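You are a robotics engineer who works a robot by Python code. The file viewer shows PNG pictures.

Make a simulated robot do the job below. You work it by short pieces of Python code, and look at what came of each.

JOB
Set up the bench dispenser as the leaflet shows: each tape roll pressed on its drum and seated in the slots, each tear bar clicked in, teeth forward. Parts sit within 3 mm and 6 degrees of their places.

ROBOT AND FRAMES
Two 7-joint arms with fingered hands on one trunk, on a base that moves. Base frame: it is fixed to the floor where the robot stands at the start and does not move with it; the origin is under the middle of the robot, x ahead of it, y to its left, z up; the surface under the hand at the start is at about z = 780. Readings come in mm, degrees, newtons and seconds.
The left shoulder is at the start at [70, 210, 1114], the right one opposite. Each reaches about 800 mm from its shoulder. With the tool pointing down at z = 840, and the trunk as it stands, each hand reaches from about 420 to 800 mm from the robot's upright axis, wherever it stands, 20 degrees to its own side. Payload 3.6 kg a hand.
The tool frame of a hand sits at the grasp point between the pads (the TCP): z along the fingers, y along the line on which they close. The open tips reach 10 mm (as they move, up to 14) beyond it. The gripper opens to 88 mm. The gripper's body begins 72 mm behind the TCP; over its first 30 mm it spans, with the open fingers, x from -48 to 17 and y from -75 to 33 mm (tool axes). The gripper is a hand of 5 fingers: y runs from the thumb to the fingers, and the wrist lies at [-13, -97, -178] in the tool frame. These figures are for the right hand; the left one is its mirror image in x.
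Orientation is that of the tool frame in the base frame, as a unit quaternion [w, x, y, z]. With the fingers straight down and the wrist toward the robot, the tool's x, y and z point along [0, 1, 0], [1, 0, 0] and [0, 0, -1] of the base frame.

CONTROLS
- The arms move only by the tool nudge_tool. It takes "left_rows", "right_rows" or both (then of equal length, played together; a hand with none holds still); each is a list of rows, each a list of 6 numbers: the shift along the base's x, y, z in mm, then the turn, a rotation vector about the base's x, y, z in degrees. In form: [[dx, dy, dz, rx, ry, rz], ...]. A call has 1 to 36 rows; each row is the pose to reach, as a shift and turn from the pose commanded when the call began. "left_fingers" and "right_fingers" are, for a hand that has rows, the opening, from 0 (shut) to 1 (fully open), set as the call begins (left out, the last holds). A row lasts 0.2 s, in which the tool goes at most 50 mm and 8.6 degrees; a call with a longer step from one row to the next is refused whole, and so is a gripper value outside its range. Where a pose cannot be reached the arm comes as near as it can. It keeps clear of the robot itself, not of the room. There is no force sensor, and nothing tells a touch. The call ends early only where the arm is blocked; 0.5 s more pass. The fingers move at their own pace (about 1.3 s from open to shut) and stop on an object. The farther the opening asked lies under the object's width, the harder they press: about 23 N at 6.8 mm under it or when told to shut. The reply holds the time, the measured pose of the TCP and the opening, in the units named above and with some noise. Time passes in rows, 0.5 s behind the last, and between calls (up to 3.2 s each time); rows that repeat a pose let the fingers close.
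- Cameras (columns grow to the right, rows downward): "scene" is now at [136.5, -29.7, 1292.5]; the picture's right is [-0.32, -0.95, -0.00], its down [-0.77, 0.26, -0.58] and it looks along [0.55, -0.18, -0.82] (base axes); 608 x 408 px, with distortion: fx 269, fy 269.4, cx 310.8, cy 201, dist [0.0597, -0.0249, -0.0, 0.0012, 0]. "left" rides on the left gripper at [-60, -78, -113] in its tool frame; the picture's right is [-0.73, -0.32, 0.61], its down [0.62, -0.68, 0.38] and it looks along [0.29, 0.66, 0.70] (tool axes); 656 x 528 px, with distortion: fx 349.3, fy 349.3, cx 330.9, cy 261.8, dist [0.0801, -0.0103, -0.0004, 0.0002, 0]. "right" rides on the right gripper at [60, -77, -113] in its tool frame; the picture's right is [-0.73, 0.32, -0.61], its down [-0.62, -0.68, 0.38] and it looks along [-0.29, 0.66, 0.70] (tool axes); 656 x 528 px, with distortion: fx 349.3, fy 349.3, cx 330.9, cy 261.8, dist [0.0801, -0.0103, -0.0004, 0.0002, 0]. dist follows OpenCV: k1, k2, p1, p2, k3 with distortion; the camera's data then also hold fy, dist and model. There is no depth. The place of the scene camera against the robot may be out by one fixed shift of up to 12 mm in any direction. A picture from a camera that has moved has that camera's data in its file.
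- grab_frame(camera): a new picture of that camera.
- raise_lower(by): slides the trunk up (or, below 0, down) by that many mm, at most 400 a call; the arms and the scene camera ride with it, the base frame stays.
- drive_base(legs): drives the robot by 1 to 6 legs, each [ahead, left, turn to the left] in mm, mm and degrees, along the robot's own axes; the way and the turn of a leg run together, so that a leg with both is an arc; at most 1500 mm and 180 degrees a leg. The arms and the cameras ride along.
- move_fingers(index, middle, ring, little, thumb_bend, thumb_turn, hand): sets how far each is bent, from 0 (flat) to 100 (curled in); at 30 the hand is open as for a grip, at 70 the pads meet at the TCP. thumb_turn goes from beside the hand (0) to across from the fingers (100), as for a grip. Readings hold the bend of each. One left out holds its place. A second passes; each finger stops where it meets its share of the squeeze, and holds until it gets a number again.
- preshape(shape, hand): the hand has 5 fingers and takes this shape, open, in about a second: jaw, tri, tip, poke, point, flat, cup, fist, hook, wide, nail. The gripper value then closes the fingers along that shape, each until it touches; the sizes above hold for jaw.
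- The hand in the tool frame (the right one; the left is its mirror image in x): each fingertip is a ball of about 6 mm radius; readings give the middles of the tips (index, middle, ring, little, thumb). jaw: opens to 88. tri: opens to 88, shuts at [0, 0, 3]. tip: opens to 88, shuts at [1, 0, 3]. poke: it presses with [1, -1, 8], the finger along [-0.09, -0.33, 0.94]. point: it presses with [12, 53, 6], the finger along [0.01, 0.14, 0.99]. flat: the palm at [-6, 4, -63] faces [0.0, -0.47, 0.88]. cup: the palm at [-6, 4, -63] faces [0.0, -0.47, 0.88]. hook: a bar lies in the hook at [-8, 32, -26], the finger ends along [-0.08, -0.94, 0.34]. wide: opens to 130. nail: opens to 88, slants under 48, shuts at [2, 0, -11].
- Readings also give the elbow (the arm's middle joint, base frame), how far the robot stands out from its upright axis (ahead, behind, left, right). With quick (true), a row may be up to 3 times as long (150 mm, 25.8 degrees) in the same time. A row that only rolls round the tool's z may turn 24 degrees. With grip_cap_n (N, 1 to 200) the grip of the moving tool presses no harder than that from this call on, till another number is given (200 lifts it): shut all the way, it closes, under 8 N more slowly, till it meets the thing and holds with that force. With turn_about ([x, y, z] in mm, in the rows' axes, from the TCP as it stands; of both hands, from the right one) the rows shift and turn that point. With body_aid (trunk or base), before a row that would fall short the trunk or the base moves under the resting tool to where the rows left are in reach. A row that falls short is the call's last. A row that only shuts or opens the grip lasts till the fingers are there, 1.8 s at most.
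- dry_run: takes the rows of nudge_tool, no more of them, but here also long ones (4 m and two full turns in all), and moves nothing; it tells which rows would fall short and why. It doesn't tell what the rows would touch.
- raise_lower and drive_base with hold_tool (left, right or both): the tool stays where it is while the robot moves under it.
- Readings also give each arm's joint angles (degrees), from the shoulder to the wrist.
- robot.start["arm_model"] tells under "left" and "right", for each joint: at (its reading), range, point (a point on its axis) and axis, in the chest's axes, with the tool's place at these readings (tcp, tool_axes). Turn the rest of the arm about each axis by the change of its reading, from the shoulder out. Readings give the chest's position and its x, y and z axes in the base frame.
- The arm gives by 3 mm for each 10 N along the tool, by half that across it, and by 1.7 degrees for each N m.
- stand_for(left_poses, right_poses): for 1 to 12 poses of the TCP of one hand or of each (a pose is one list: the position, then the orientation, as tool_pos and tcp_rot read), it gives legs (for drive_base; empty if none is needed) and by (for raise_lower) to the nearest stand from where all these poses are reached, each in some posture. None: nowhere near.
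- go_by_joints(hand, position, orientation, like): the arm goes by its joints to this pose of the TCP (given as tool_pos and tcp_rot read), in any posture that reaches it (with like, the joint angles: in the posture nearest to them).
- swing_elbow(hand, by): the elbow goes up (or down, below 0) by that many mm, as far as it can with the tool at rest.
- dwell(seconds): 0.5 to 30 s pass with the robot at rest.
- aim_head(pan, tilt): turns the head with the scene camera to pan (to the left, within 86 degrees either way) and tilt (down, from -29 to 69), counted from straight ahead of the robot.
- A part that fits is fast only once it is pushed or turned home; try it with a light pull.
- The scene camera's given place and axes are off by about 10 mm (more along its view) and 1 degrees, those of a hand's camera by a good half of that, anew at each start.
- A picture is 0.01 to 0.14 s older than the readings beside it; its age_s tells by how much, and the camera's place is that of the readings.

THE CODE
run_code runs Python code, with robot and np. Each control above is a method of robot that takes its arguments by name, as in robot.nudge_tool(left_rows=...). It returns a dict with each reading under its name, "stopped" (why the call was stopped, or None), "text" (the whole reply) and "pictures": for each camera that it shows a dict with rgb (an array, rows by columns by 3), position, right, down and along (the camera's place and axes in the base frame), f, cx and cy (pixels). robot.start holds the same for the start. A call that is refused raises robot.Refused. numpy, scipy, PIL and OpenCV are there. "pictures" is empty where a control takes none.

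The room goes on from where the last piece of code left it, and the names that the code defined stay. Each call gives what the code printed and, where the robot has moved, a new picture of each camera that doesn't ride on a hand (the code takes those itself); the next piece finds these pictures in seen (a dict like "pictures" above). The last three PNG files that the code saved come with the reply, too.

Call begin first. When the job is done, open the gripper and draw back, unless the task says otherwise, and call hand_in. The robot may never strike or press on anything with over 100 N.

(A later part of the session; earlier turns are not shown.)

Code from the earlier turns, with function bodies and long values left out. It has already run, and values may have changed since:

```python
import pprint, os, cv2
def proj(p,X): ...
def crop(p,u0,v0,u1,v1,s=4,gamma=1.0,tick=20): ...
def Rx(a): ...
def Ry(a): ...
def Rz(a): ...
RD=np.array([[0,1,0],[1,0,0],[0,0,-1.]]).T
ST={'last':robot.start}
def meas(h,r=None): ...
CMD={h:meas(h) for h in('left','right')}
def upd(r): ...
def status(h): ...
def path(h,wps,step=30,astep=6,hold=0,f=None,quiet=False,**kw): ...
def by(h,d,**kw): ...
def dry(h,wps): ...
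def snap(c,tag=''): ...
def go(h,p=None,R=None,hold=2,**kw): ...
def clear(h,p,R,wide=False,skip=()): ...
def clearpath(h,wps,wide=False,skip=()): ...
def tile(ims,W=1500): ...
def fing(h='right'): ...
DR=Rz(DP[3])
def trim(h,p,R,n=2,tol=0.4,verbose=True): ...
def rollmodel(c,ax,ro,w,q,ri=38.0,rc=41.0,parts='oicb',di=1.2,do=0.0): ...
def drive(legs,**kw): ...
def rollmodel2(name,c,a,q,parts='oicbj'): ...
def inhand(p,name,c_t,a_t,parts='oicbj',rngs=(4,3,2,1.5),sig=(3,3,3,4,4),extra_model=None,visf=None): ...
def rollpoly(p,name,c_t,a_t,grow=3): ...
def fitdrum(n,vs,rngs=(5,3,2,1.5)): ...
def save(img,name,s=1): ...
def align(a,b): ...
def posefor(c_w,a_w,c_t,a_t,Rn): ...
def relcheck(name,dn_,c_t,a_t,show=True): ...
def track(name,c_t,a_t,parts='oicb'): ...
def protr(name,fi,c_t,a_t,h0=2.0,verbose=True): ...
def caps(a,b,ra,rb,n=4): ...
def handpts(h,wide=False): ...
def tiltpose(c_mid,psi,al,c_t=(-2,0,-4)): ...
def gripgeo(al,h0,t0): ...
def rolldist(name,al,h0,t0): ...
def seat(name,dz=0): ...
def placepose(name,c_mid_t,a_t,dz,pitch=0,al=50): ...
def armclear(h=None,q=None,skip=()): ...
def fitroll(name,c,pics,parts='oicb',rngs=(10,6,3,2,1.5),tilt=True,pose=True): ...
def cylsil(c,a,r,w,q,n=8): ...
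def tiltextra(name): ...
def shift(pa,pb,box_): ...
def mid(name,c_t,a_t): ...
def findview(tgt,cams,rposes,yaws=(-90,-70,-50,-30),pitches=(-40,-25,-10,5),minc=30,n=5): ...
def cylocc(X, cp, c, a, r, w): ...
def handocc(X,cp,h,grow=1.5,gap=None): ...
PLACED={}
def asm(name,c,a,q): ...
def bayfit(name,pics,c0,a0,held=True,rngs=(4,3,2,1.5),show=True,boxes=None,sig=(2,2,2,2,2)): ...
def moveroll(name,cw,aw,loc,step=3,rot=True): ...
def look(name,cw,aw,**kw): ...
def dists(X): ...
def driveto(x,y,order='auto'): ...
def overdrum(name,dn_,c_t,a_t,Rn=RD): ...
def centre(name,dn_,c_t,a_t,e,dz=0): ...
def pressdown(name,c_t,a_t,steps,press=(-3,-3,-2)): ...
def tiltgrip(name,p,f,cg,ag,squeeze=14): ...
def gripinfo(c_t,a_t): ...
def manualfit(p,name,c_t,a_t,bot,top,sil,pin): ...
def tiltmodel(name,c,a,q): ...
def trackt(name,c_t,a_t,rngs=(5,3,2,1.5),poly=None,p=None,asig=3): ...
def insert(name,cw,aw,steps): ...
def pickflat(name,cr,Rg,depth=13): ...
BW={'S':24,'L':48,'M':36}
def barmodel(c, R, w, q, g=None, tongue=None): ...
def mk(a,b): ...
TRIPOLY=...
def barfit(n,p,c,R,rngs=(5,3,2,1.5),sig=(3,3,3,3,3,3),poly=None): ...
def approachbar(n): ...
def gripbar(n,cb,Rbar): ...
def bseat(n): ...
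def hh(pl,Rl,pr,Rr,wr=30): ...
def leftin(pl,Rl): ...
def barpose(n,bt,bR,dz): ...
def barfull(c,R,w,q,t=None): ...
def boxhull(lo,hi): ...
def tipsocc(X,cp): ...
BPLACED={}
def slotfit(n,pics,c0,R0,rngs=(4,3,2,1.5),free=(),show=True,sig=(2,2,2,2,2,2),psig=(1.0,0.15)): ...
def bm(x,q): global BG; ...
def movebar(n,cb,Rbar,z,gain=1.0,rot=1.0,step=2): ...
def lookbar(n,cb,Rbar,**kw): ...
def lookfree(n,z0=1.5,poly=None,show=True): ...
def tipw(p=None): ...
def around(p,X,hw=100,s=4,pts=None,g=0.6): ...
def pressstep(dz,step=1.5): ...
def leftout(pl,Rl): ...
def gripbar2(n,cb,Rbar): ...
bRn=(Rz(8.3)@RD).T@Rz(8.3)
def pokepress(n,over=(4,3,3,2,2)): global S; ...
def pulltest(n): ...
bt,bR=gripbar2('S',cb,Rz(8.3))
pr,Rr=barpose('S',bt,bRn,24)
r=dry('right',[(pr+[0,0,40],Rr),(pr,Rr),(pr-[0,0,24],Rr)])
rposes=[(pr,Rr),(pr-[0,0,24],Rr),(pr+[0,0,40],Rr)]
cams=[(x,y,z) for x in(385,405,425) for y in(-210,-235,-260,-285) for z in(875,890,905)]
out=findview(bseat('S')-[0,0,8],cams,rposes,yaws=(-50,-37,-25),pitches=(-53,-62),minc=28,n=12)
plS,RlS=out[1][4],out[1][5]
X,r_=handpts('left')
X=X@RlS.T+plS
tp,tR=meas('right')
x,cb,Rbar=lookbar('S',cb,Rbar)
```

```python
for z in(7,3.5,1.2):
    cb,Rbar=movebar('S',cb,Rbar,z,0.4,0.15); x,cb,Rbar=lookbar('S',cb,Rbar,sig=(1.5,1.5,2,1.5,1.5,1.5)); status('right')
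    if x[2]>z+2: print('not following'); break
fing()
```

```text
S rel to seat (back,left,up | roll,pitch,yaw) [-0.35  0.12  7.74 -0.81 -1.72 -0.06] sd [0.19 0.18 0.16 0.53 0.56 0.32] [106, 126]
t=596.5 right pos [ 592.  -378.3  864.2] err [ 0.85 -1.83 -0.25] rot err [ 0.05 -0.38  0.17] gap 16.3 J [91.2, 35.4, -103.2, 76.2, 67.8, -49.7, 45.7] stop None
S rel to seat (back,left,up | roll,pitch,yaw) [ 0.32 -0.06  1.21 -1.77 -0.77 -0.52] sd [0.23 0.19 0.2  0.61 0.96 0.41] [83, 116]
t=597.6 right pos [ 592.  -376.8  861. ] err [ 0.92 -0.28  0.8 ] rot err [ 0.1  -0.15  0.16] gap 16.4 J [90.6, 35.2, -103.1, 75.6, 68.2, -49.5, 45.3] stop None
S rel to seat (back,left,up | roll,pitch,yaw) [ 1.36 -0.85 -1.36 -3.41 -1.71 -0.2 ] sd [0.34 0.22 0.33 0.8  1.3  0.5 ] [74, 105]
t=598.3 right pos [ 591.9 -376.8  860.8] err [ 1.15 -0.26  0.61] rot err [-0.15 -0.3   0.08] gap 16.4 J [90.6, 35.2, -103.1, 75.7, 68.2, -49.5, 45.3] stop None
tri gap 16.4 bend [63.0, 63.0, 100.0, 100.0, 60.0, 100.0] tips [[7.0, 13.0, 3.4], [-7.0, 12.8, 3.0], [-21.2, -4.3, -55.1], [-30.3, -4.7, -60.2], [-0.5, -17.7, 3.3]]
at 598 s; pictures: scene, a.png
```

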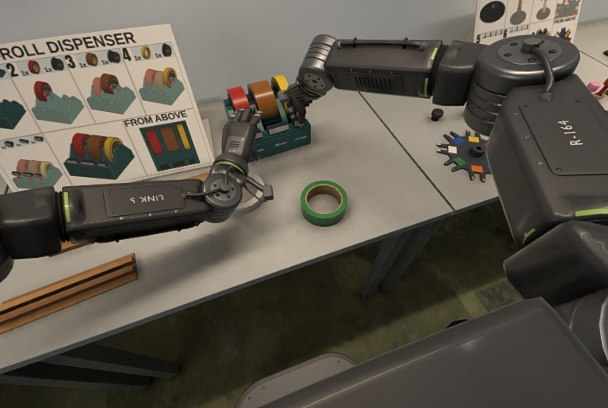

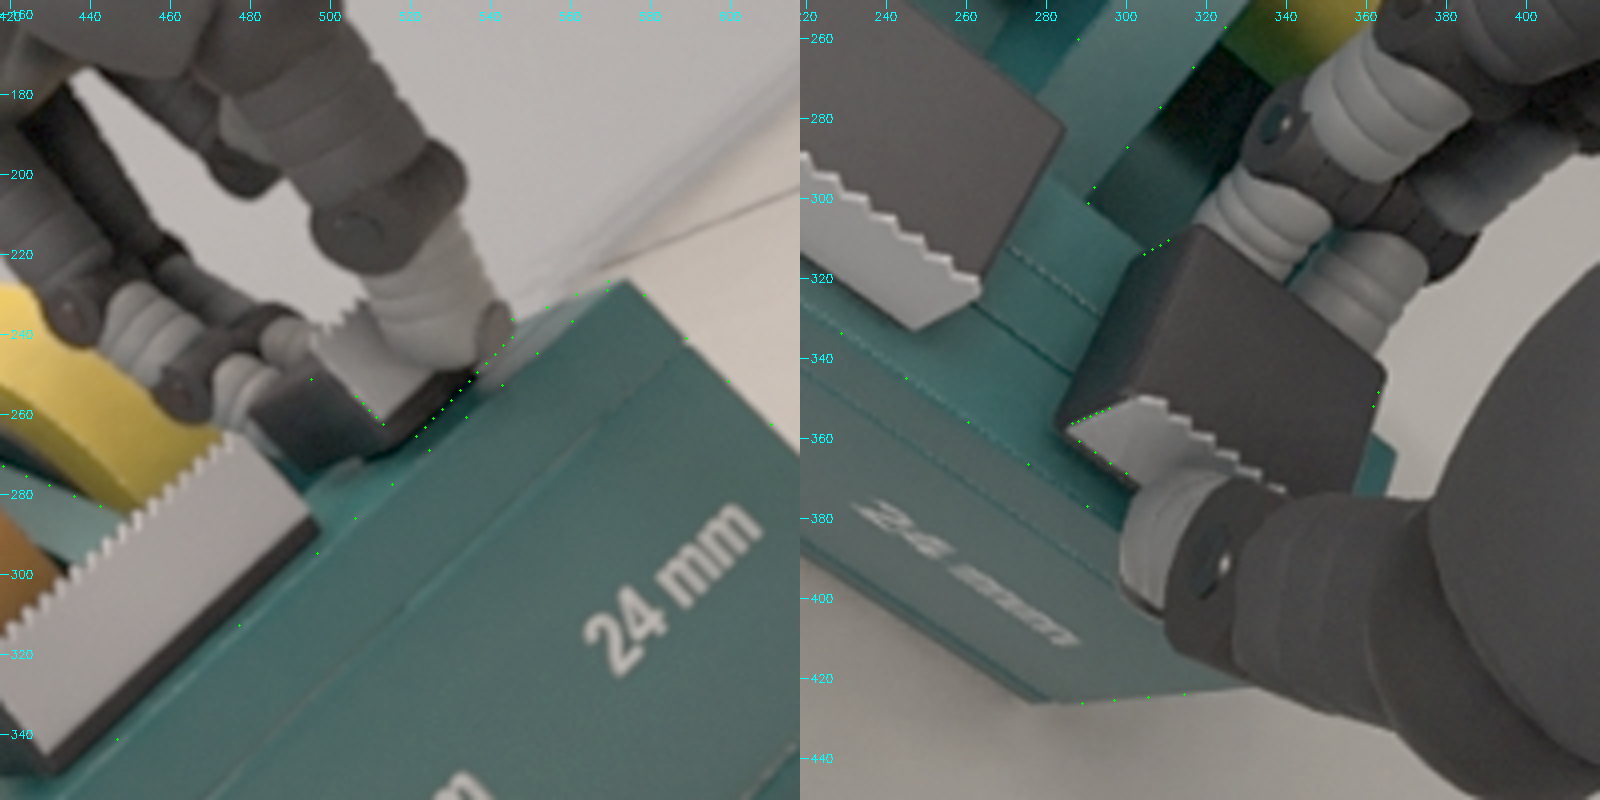

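```python
by('right',[0,0,-4],step=1,hold=2); fing()
pL=snap('left','S down'); pR=snap('right','S down')
save(tile([around(q,bseat('S'),hw=70,s=5) for q in(pL,pR)],1800),'b.png')
go('right',f=0.42,hold=4,quiet=True); fing()
by('right',[0,0,40],step=6,quiet=True)
x,cb,Rbar=lookfree('S',z0=0.6)
```

```text
t=599.8 right pos [ 592.1 -377.1  857.4] err [ 1.35 -0.56  1.21] rot err [-0.07 -0.38  0.08] gap 16.5 J [90.3, 35.3, -103.1, 75.7, 67.8, -49.2, 45.6] stop None
tri gap 16.5 bend [63.0, 63.0, 100.0, 100.0, 61.0, 100.0] tips [[7.3, 13.8, 3.6], [-7.0, 12.8, 3.0], [-21.2, -4.3, -55.1], [-30.3, -4.7, -60.2], [-0.2, -16.5, 2.1]]
tri gap 35.4 bend [53.0, 53.0, 95.0, 96.0, 53.0, 100.0] tips [[6.9, 23.6, 4.9], [-7.1, 25.2, 4.7], [-21.2, -6.5, -45.9], [-31.2, -6.2, -52.1], [-0.3, -25.2, 3.4]]
S rel to seat (back,left,up | roll,pitch,yaw) [-0.69  0.05  0.39 -0.58 -0.7  -0.3 ] sd [0.15 0.15 0.14 0.38 0.38 0.28] [121, 155]
at 604 s; pictures: scene, b.png, a.png
```

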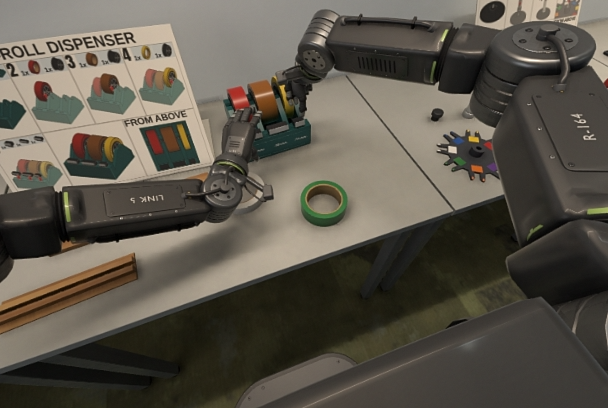

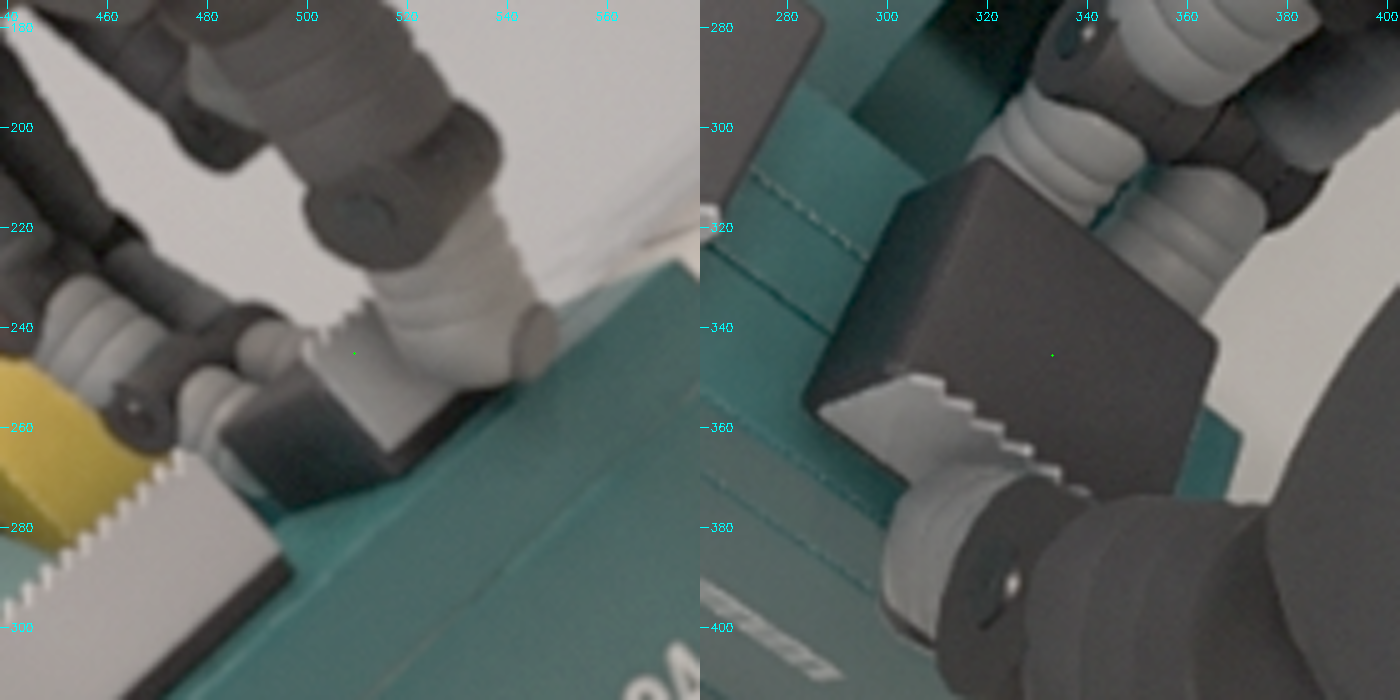

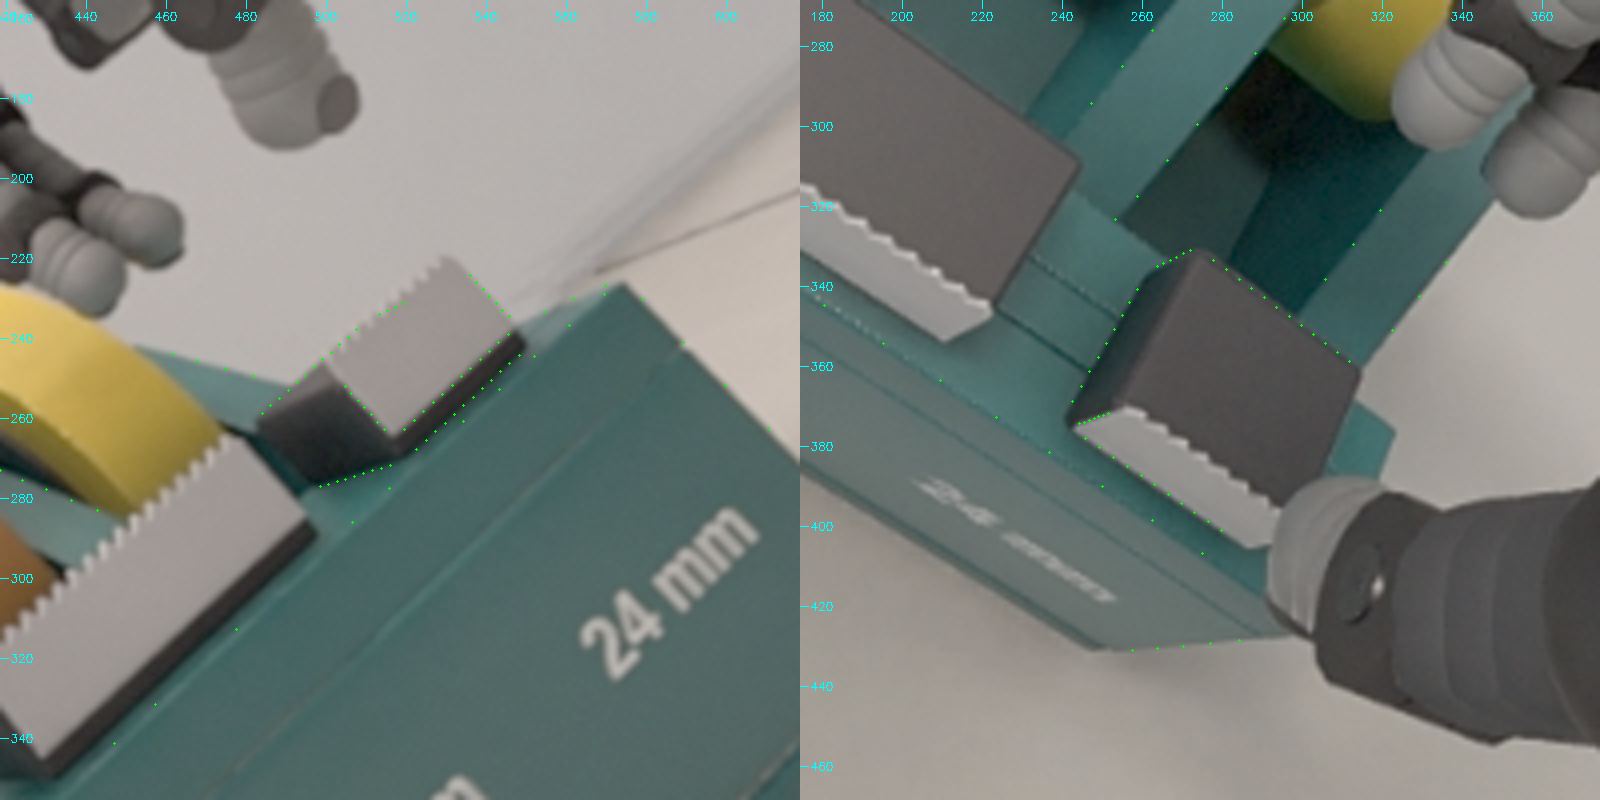

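```python
BPLACED['S']=(cb,Rbar)
pokepress('S')
x,cb,Rbar=lookfree('S',z0=0.4); BPLACED['S']=(cb,Rbar)
```

```text
poke gap 0.1 bend [72.0, 93.0, 95.0, 96.0, 100.0, 100.0] tips [[1.9, -0.8, 2.3], [-7.4, -2.6, -40.9], [-21.4, -5.9, -45.8], [-30.8, -6.9, -52.5], [4.8, -2.9, -35.4]]
tip [-1.53 -0.1  16.75]
tip [ 4.7   1.3  10.75] give [ 1.36 -0.33 -0.16]
cmd z 868.4 meas z 869.0 give [ 1.03 -0.27  0.64] tip [4.43 1.54 7.55] [2.2, 0.6, 2.2] 71.0
cmd z 865.4 meas z 869.3 give [ 0.51 -0.4   3.94] tip [5.32 1.31 7.16] [2.1, 2.0, 2.9] 71.0
cmd z 862.4 meas z 865.0 give [1.27 0.   2.64] tip [-5.34  4.5   7.71] [4.9, -9.4, -2.0] 75.0
cmd z 860.4 meas z 864.7 give [-0.83 -0.63  4.34] tip [-8.04  3.26  6.61] [4.3, -10.0, -1.2] 76.0
cmd z 858.4 meas z 864.7 give [-0.99 -0.31  6.34] tip [-8.2   3.57  6.62] [4.3, -10.0, -1.2] 76.0
poke gap 0.1 bend [71.0, 93.0, 95.0, 96.0, 100.0, 100.0] tips [[1.8, 0.0, 2.4], [-7.4, -2.6, -40.9], [-21.4, -5.9, -45.8], [-30.8, -6.9, -52.5], [4.8, -2.6, -34.3]]
S rel to seat (back,left,up | roll,pitch,yaw) [-0.56 -0.15  0.45 -0.34 -0.54 -0.48] sd [0.15 0.17 0.14 0.47 0.4  0.32] [99, 149]
at 619 s; pictures: scene, b.png, a.png
```

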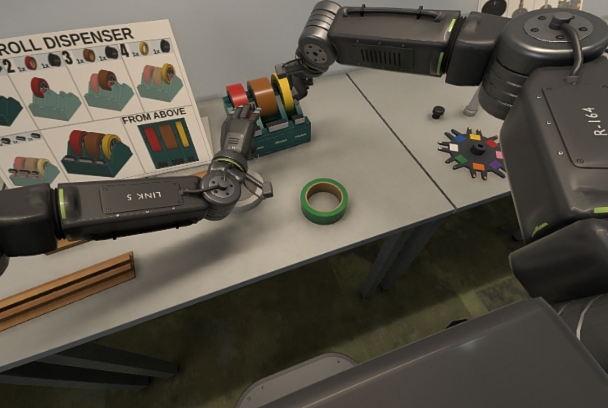

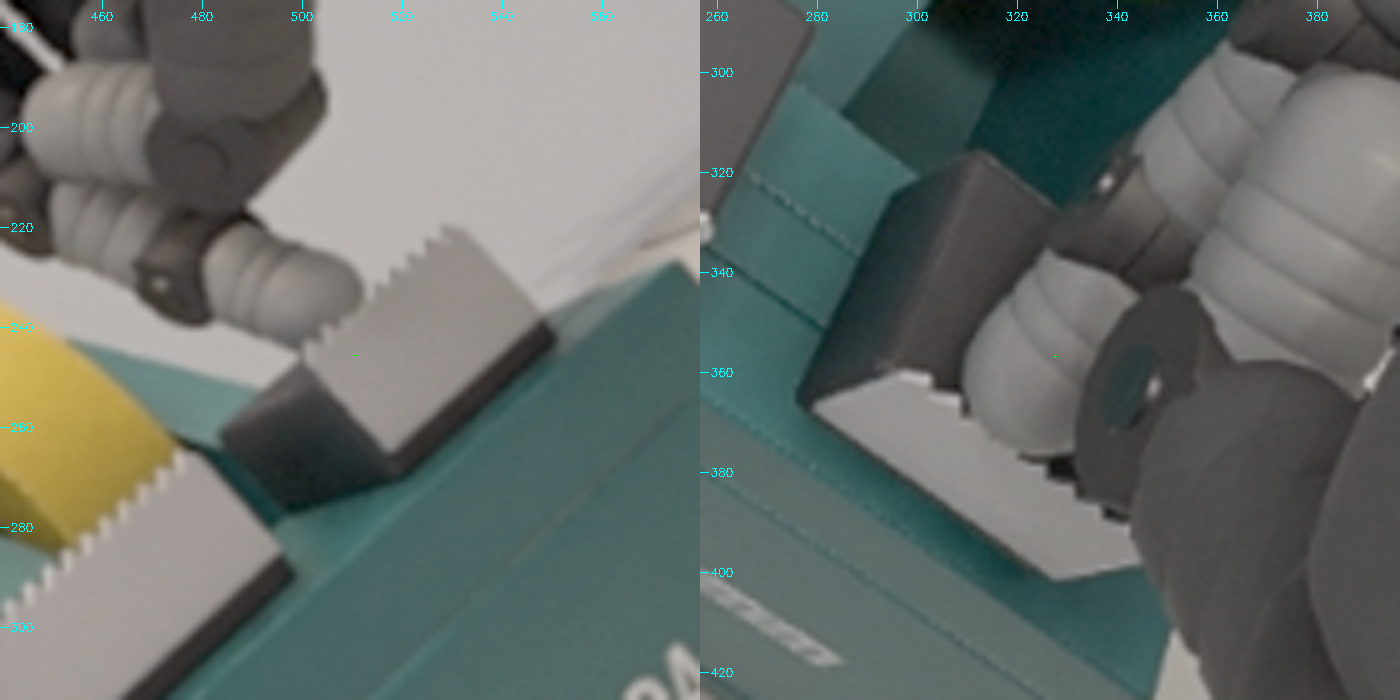

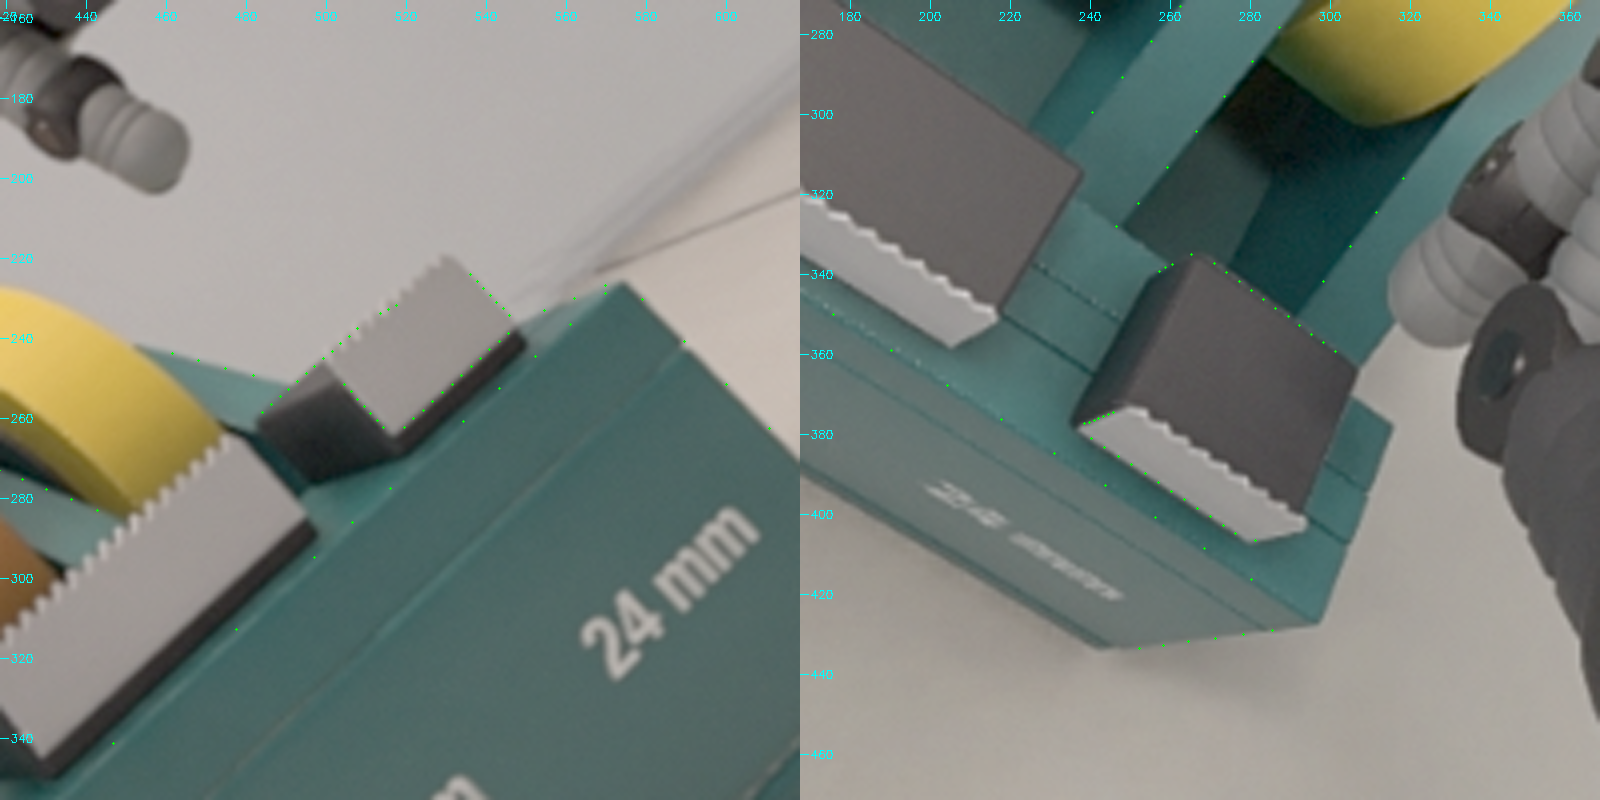

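```python
print(pulltest('S'))
```

```text
[-0.46 -0.25 -2.27]
tri gap 19.6 bend [62.0, 62.0, 100.0, 100.0, 61.0, 100.0] tips [[8.1, 14.3, 3.9], [-7.0, 14.8, 2.8], [-21.6, -4.9, -52.7], [-30.5, -4.3, -57.8], [0.1, -16.1, 1.7]]
z0 857.8
hand rose 1.1000000000000227 gap 19.6
S rel to seat (back,left,up | roll,pitch,yaw) [-0.34 -0.13  0.44 -0.78 -0.52 -0.21] sd [0.21 0.19 0.19 0.6  0.58 0.35] [72, 110]
hand rose 4.300000000000068 gap 19.2
S rel to seat (back,left,up | roll,pitch,yaw) [-0.43 -0.3   0.34 -0.33 -0.88 -0.63] sd [0.24 0.2  0.19 0.53 0.63 0.37] [84, 108]
tri gap 38.8 bend [52.0, 52.0, 95.0, 96.0, 52.0, 100.0] tips [[8.9, 25.0, 3.2], [-7.3, 24.9, 2.9], [-19.7, -6.3, -47.0], [-30.7, -7.0, -51.6], [-0.6, -26.4, 3.5]]
S rel to seat (back,left,up | roll,pitch,yaw) [-0.59 -0.08  0.48 -0.4  -0.61 -0.41] sd [0.16 0.19 0.16 0.49 0.4  0.34] [98, 148]
True
at 635 s; pictures: scene, b.png, a.png
```

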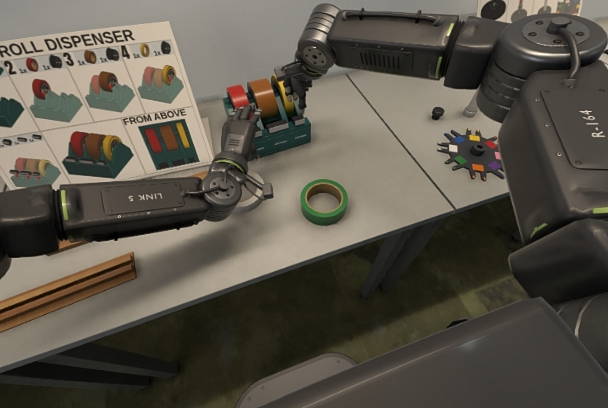

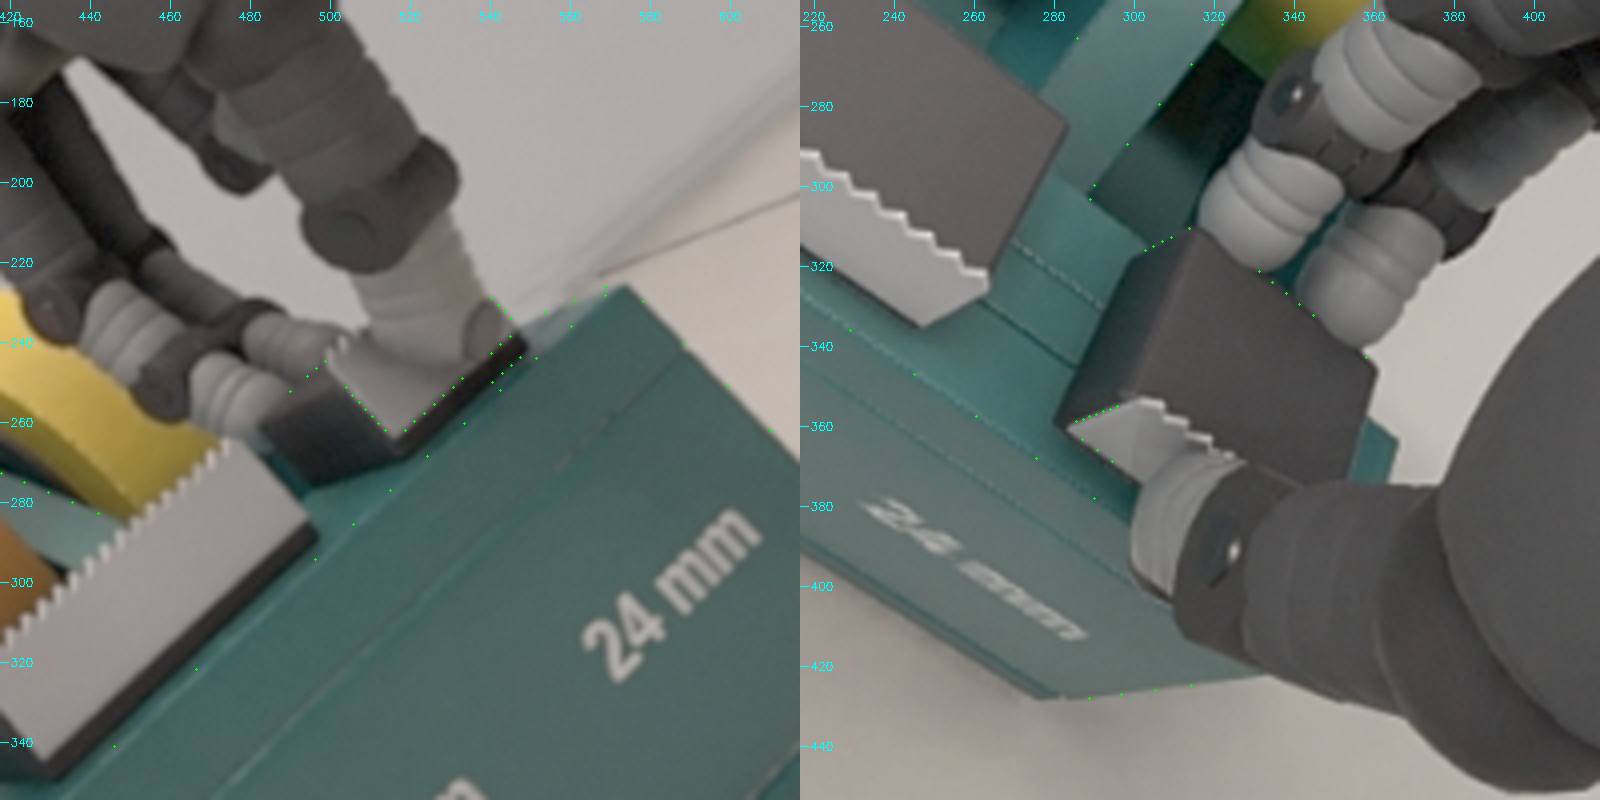

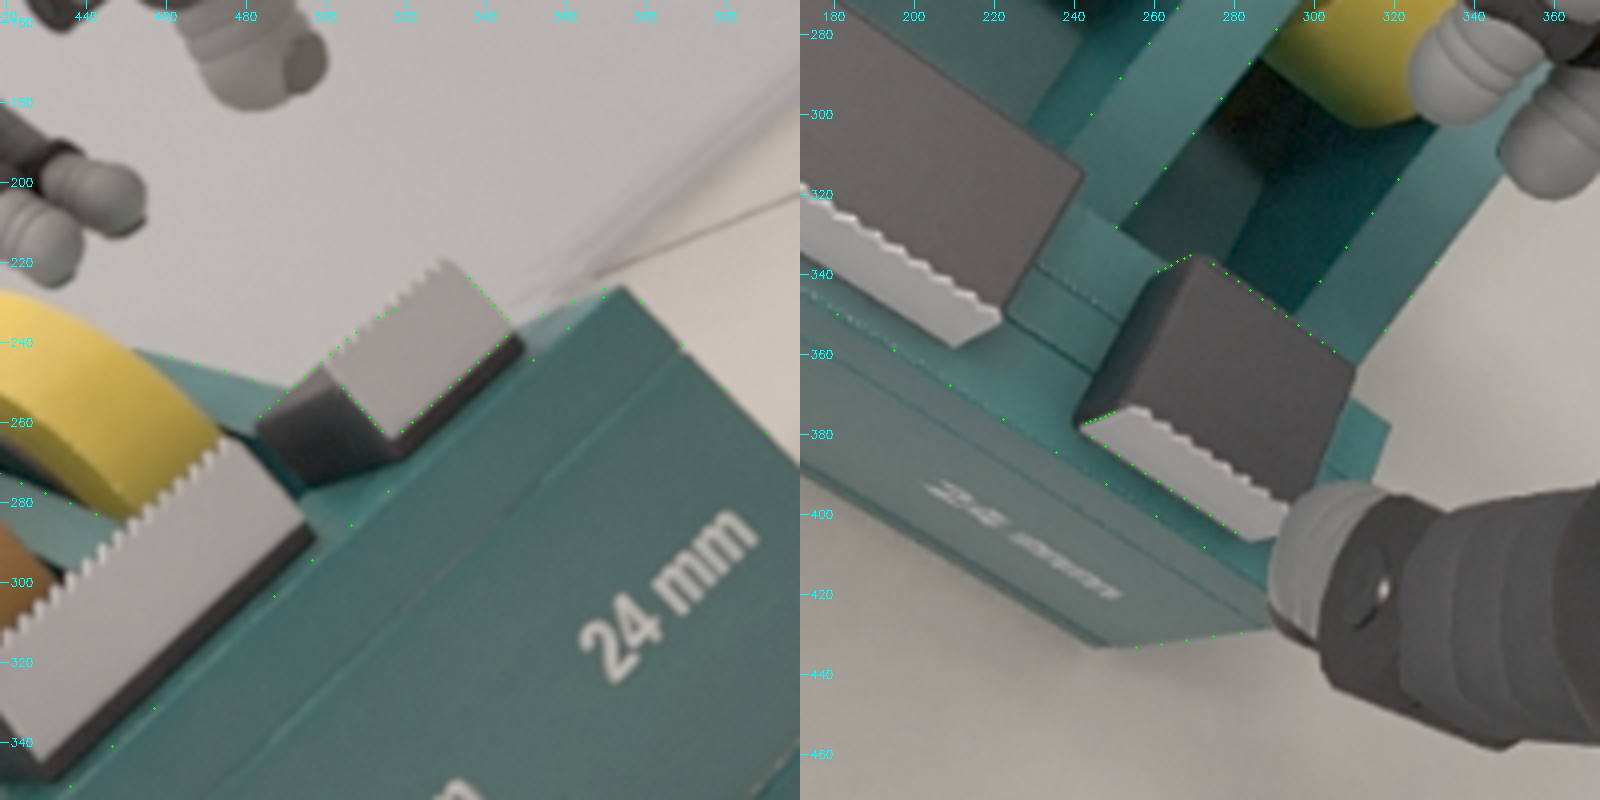

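```python
by('right',[0,0,70],step=20,quiet=True)
wl=[(plS+[-15,20,50],RlS),(np.array([540,-160,990.]),Rz(-37)@Ry(-40)@Rx(15)@RD)]
print(clearpath('left',wl)); r=dry('left',wl); assert 'every row' in r['text']
path('left',wl,hold=2,step=20,astep=5)
pr2=np.array([650,-370,1000.]); Rr2=DR@RD
r=dry('right',[(pr2,Rr2)]); assert 'every row' in r['text']; print(clearpath('right',[(pr2,Rr2)]),hh(*CMD['left'],pr2,Rr2))
go('right',pr2,Rr2,step=20)
pL=snap('left','final'); pR=snap('right','final')
save(tile([crop(pL,0,0,656,528,s=1.4,gamma=0.7),crop(pR,0,0,656,528,s=1.4,gamma=0.7)],1900),'a.png')
```

```text
('white', (43.7, 28), 0)
every row is in reach
left fingertips at the last pose, as now bent (base frame): [[568.0, -187.0, 1018.0], [576.0, -175.0, 1021.0], [580.0, -162.0, 1026.0], [574.0, -147.0, 1039.0], [509.0, -136.0, 956.0]]
t=639.1 left pos [ 539.4 -160.7  988.1] err [-0.6 -0.7 -1.9] rot err [ 0.11 -0.03  0.07] gap 87.9 J [109.0, 35.5, -119.9, 109.4, 1.1, -41.1, 98.9] stop None
every row is in reach
right fingertips at the last pose, as now bent (base frame): [[674.0, -359.0, 998.0], [676.0, -374.0, 998.0], [647.0, -391.0, 1048.0], [647.0, -401.0, 1053.0], [623.0, -374.0, 997.0]]
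('in_yellow', (69.5, 7), 0) 126.77418214847197
t=640.4 right pos [ 649.4 -371.7 1001.6] err [-0.6 -1.7  1.6] rot err [0.16 0.01 0.2 ] gap 38.8 J [100.8, 23.6, -95.2, 50.7, 83.8, -61.1, 24.3] stop None
at 640 s; pictures: scene, a.png
```

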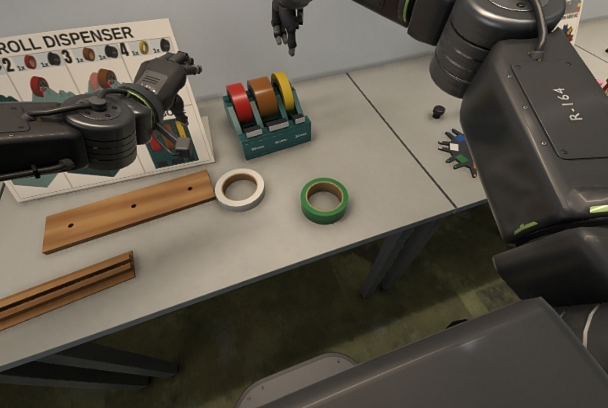

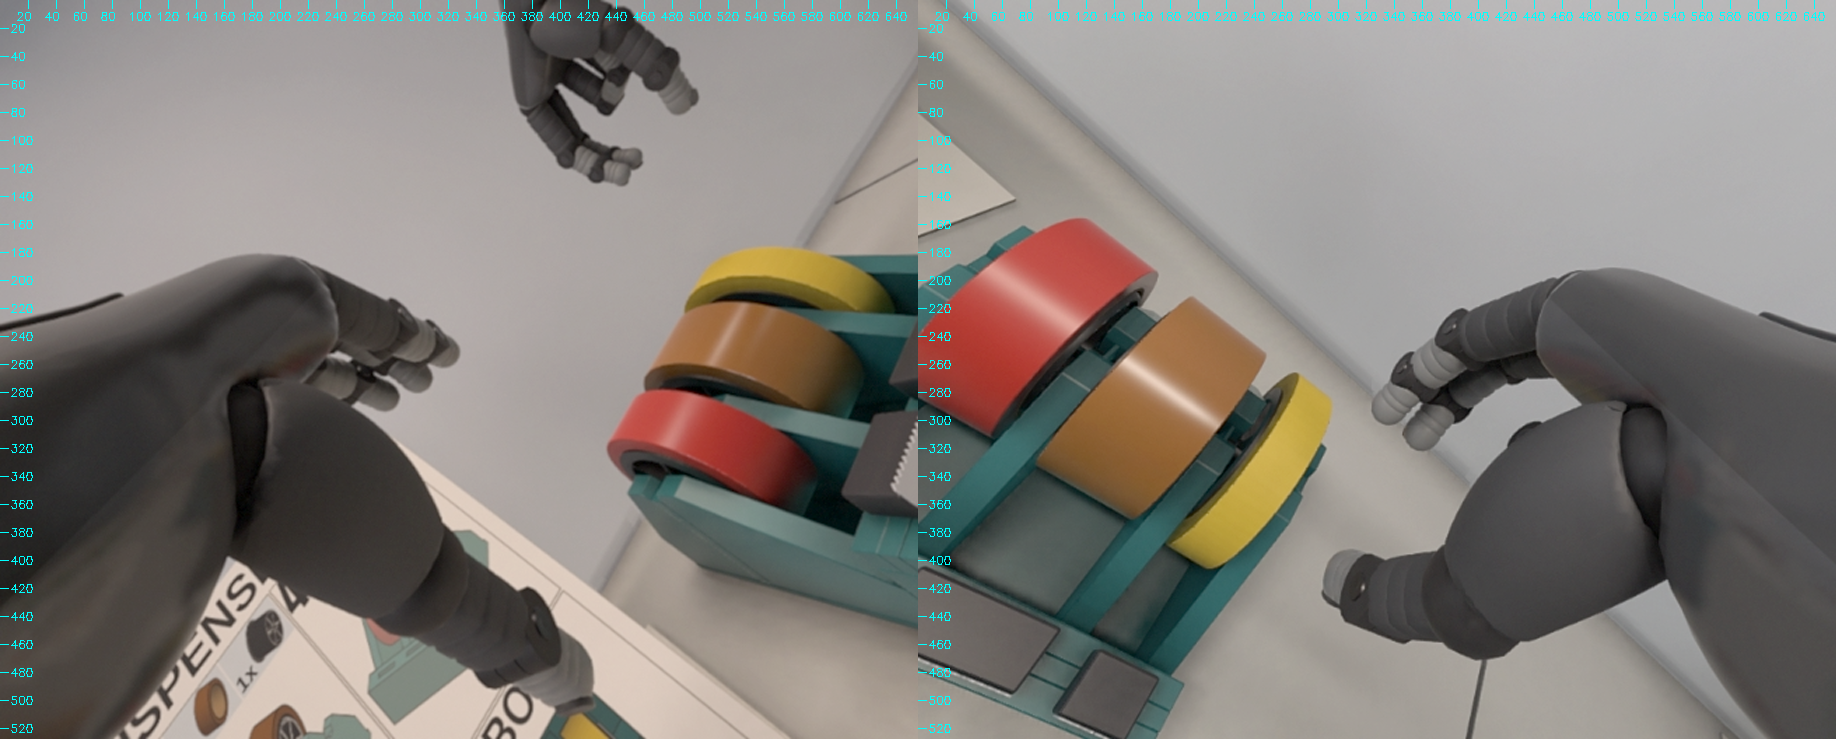

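```python
pR['poly']=TRIPOLY
for nm in('red','brown','yellow'):
    bayfit(nm,[pL,pR],*PLACED[nm],show=(nm=='brown'))
leftout(plS+[0,100,60],RlS) if False else None
b=np.array(ST['last']['robot x, y, heading'])
wl=[(np.array([440,-60,1020.]),Rz(-15)@Ry(-20)@Rx(8)@RD),(np.array([b[0]+465,b[1]+300,1030.]),RD)]
print(clearpath('left',wl)); r=dry('left',wl); assert 'every row' in r['text']
path('left',wl,hold=2,step=35,astep=7)
pS=snap('scene','final'); pL2=snap('left','leaflet')
save(tile([crop(pS,0,20,340,220,s=4,gamma=0.8)],1900),'b.png')
save(crop(pL2,0,0,656,528,s=2,gamma=0.8),'c.png')
```

```text
red rel to seat (back,left,up, yaw, roll) [-0.27  0.09 -0.08  0.48 -0.45] sd [0.14 0.15 0.15 0.12 0.18] [236, 240]
brown rel to seat (back,left,up, yaw, roll) [-0.21  0.04  0.21 -0.9   0.83] sd [0.13 0.17 0.17 0.17 0.19] [217, 259]
yellow rel to seat (back,left,up, yaw, roll) [ 0.19  0.12  0.27 -0.39  0.99] sd [0.14 0.28 0.22 0.22 0.26] [198, 259]
('disp', (108.3, 28), 0)
every row is in reach
left fingertips at the last pose, as now bent (base frame): [[432.0, 80.0, 1027.0], [433.0, 94.0, 1026.0], [433.0, 108.0, 1029.0], [431.0, 121.0, 1045.0], [333.0, 85.0, 1028.0]]
t=643.0 left pos [ 385.9   84.2 1029.2] err [ 1.8  0.3 -0.8] rot err [-0.08 -0.41 -0.  ] gap 87.9 J [137.6, 72.7, -121.6, 122.8, 81.1, -69.2, 49.4] stop None
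at 643 s; pictures: scene, a.png, b.png, c.png
```

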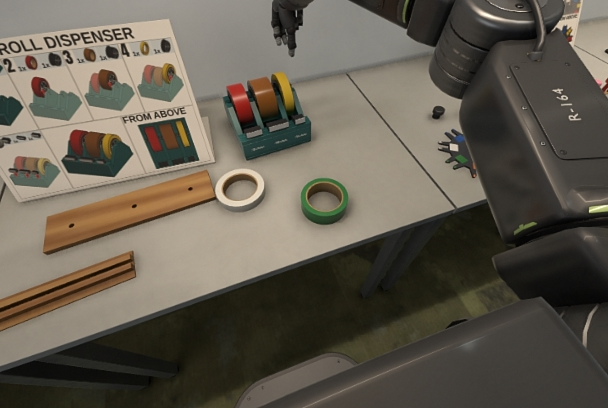

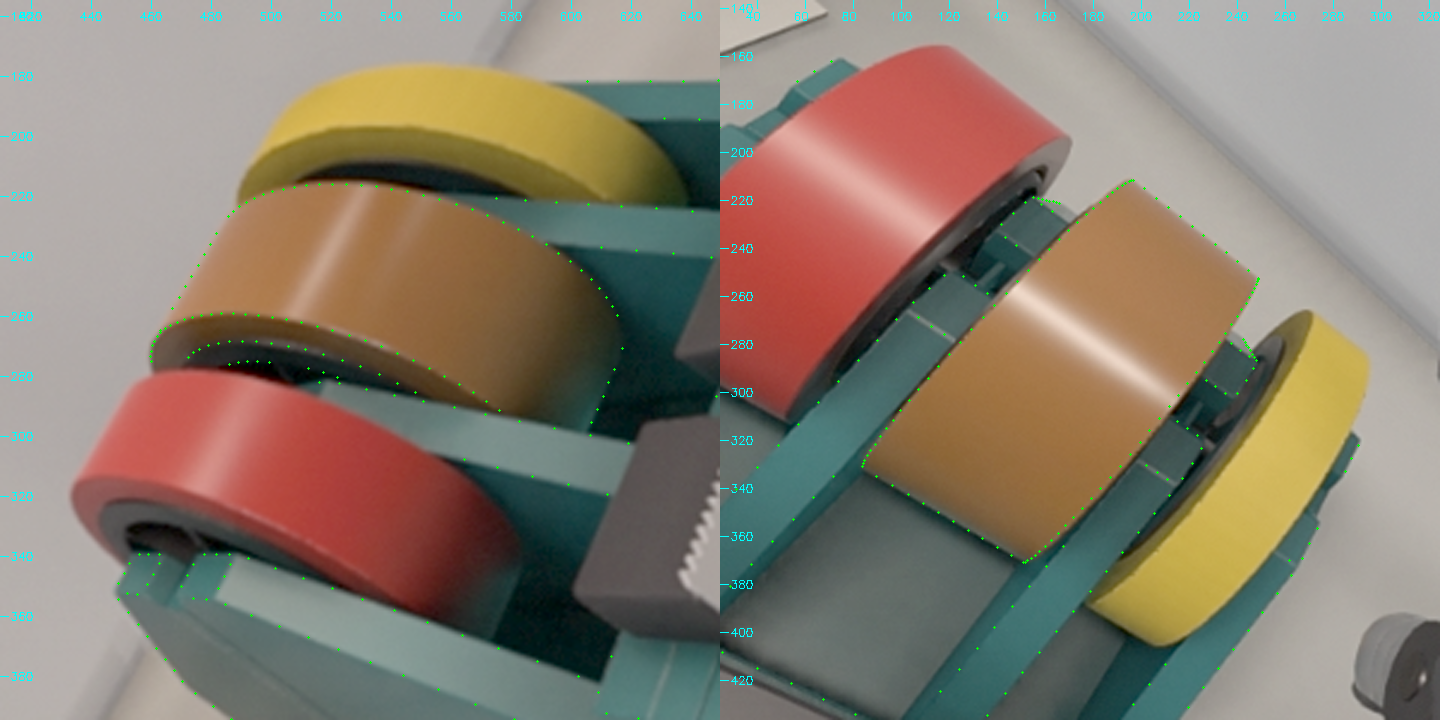

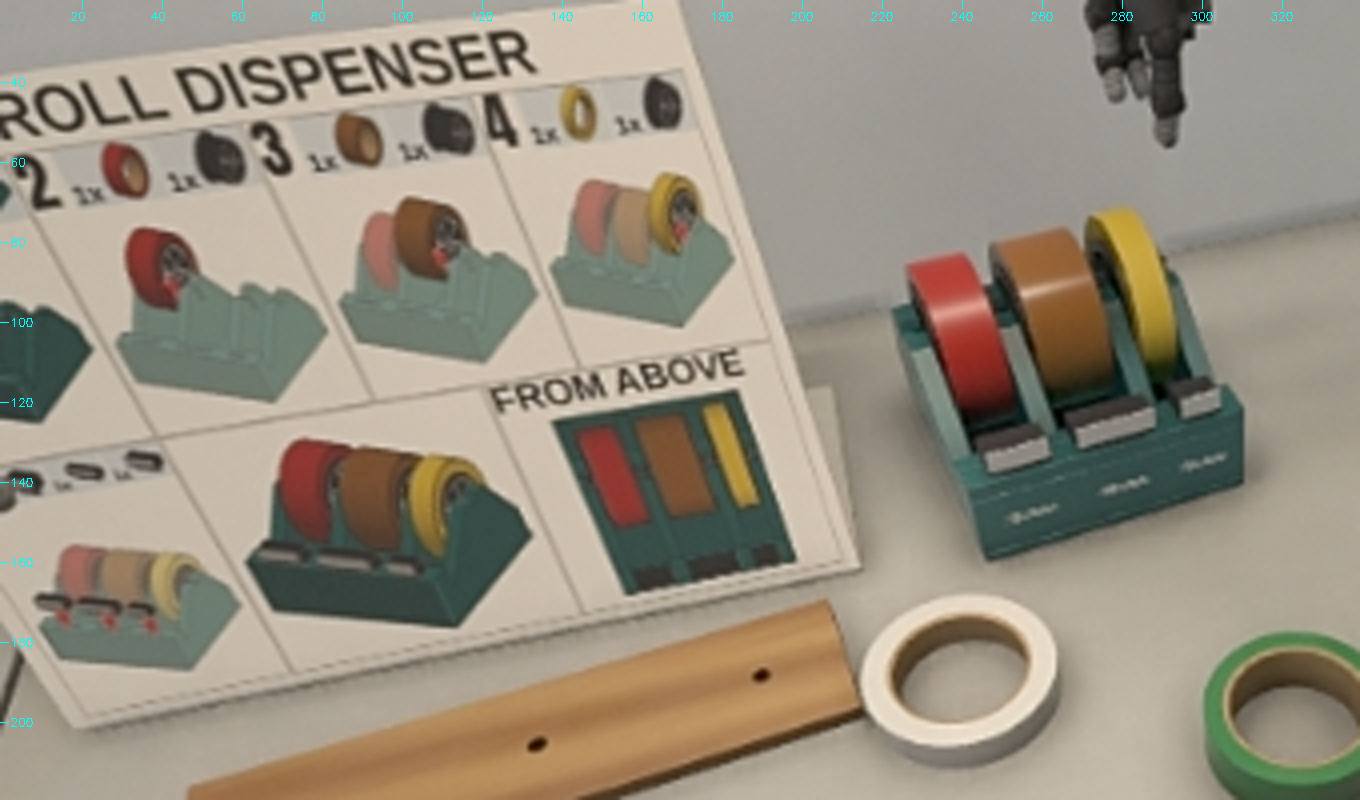

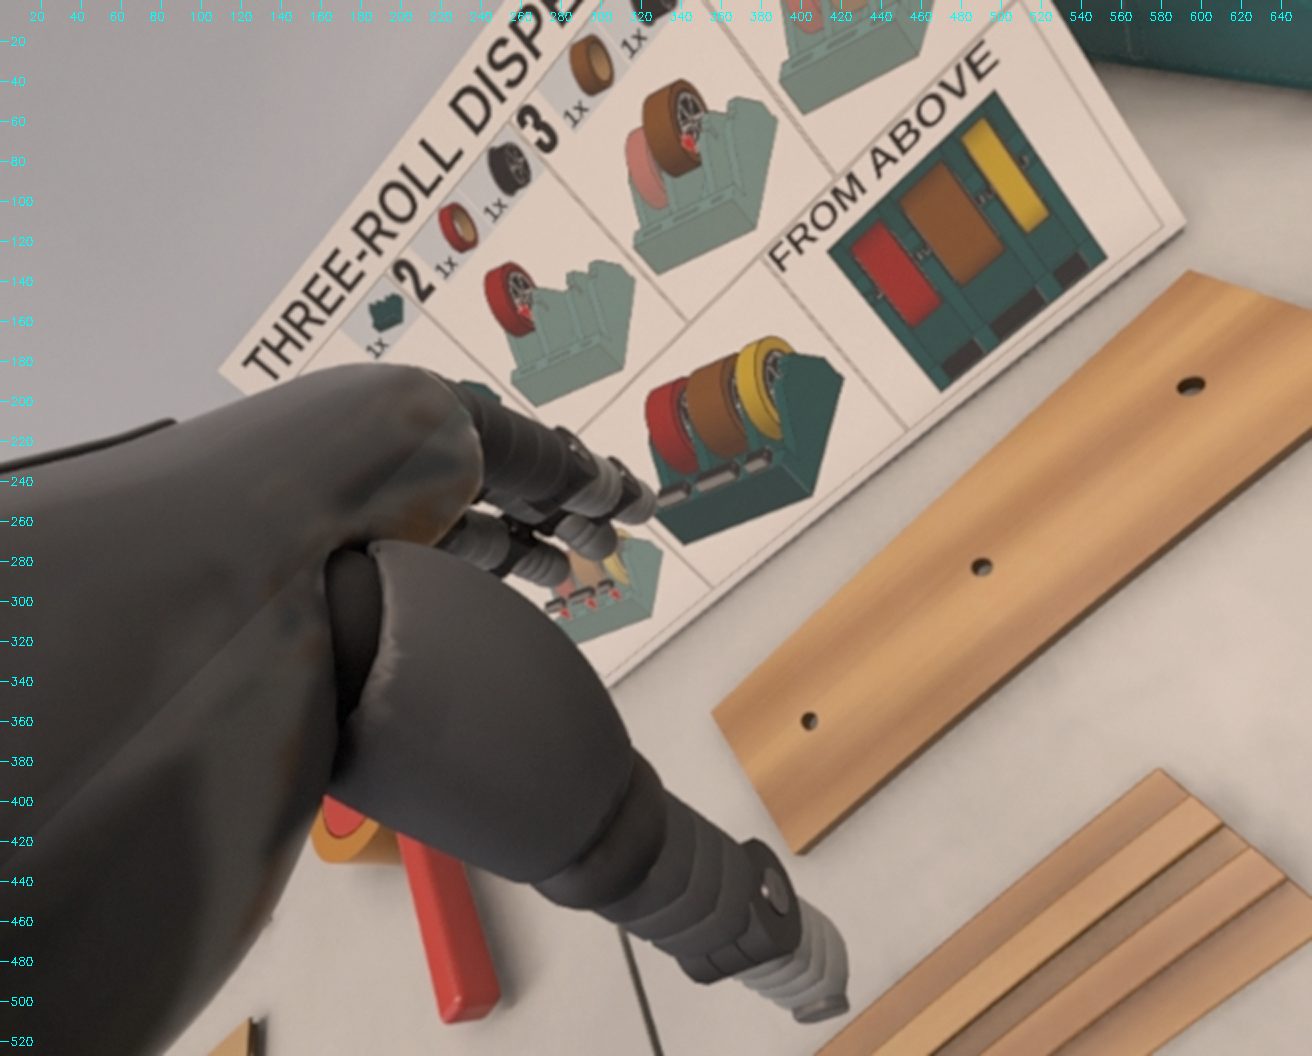

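```python
b=np.array(ST['last']['robot x, y, heading'])
wr=[(np.array([560,-420,1030.]),DR@RD),(np.array([b[0]+480,b[1]-300,1030.]),RD)]
print(clearpath('right',wr)); r=dry('right',wr); assert 'every row' in r['text']
path('right',wr,hold=2,step=30,grip_cap_n=200)
upd(robot.preshape(shape='jaw',hand='right')); go('right',f=1.0,hold=3)
upd(robot.dwell(seconds=2))
pS=snap('scene','final'); p0=dict(robot.start['pictures']['scene']); p0['cam']='scene'
def topview(p,z=795,box=(200,900,-650,350),s=0.9):
    xs=np.arange(box[1],box[0],-1/s); ys=np.arange(box[3],box[2],-1/s); Xg,Yg=np.meshgrid(xs,ys,indexing='ij')
    uv=proj(p,np.c_[Xg.ravel(),Yg.ravel(),np.full(Xg.size,z)]).reshape(*Xg.shape,2).astype(np.float32)
    im=cv2.remap(np.ascontiguousarray(p['rgb']),uv[...,0],uv[...,1],cv2.INTER_LINEAR)
    for k in range(0,im.shape[0],90): im[k,::4]=(0,255,255)
    for k in range(0,im.shape[1],90): im[::4,k]=(0,255,255)
    return im
save(tile([topview(p0),topview(pS)],1900),'a.png')
```

```text
('in_yellow', (85.9, 7), 0)
every row is in reach
right fingertips at the last pose, as now bent (base frame): [[424.0, -508.0, 1028.0], [424.0, -523.0, 1028.0], [393.0, -536.0, 1078.0], [392.0, -546.0, 1083.0], [372.0, -516.0, 1027.0]]
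t=645.8 right pos [ 400.2 -514.  1030.3] err [1.1 2.1 0.3] rot err [-0.   -0.16  0.4 ] gap 38.8 J [114.2, 77.8, -94.8, 122.0, 77.4, -77.2, 47.0] stop None
t=647.7 right pos [ 399.8 -514.2 1030.6] err [0.7 1.9 0.6] rot err [-0.   -0.16  0.4 ] gap 86.4 J [114.2, 77.8, -94.8, 122.0, 77.5, -77.2, 47.0] stop None
at 650 s; pictures: scene, a.png
```

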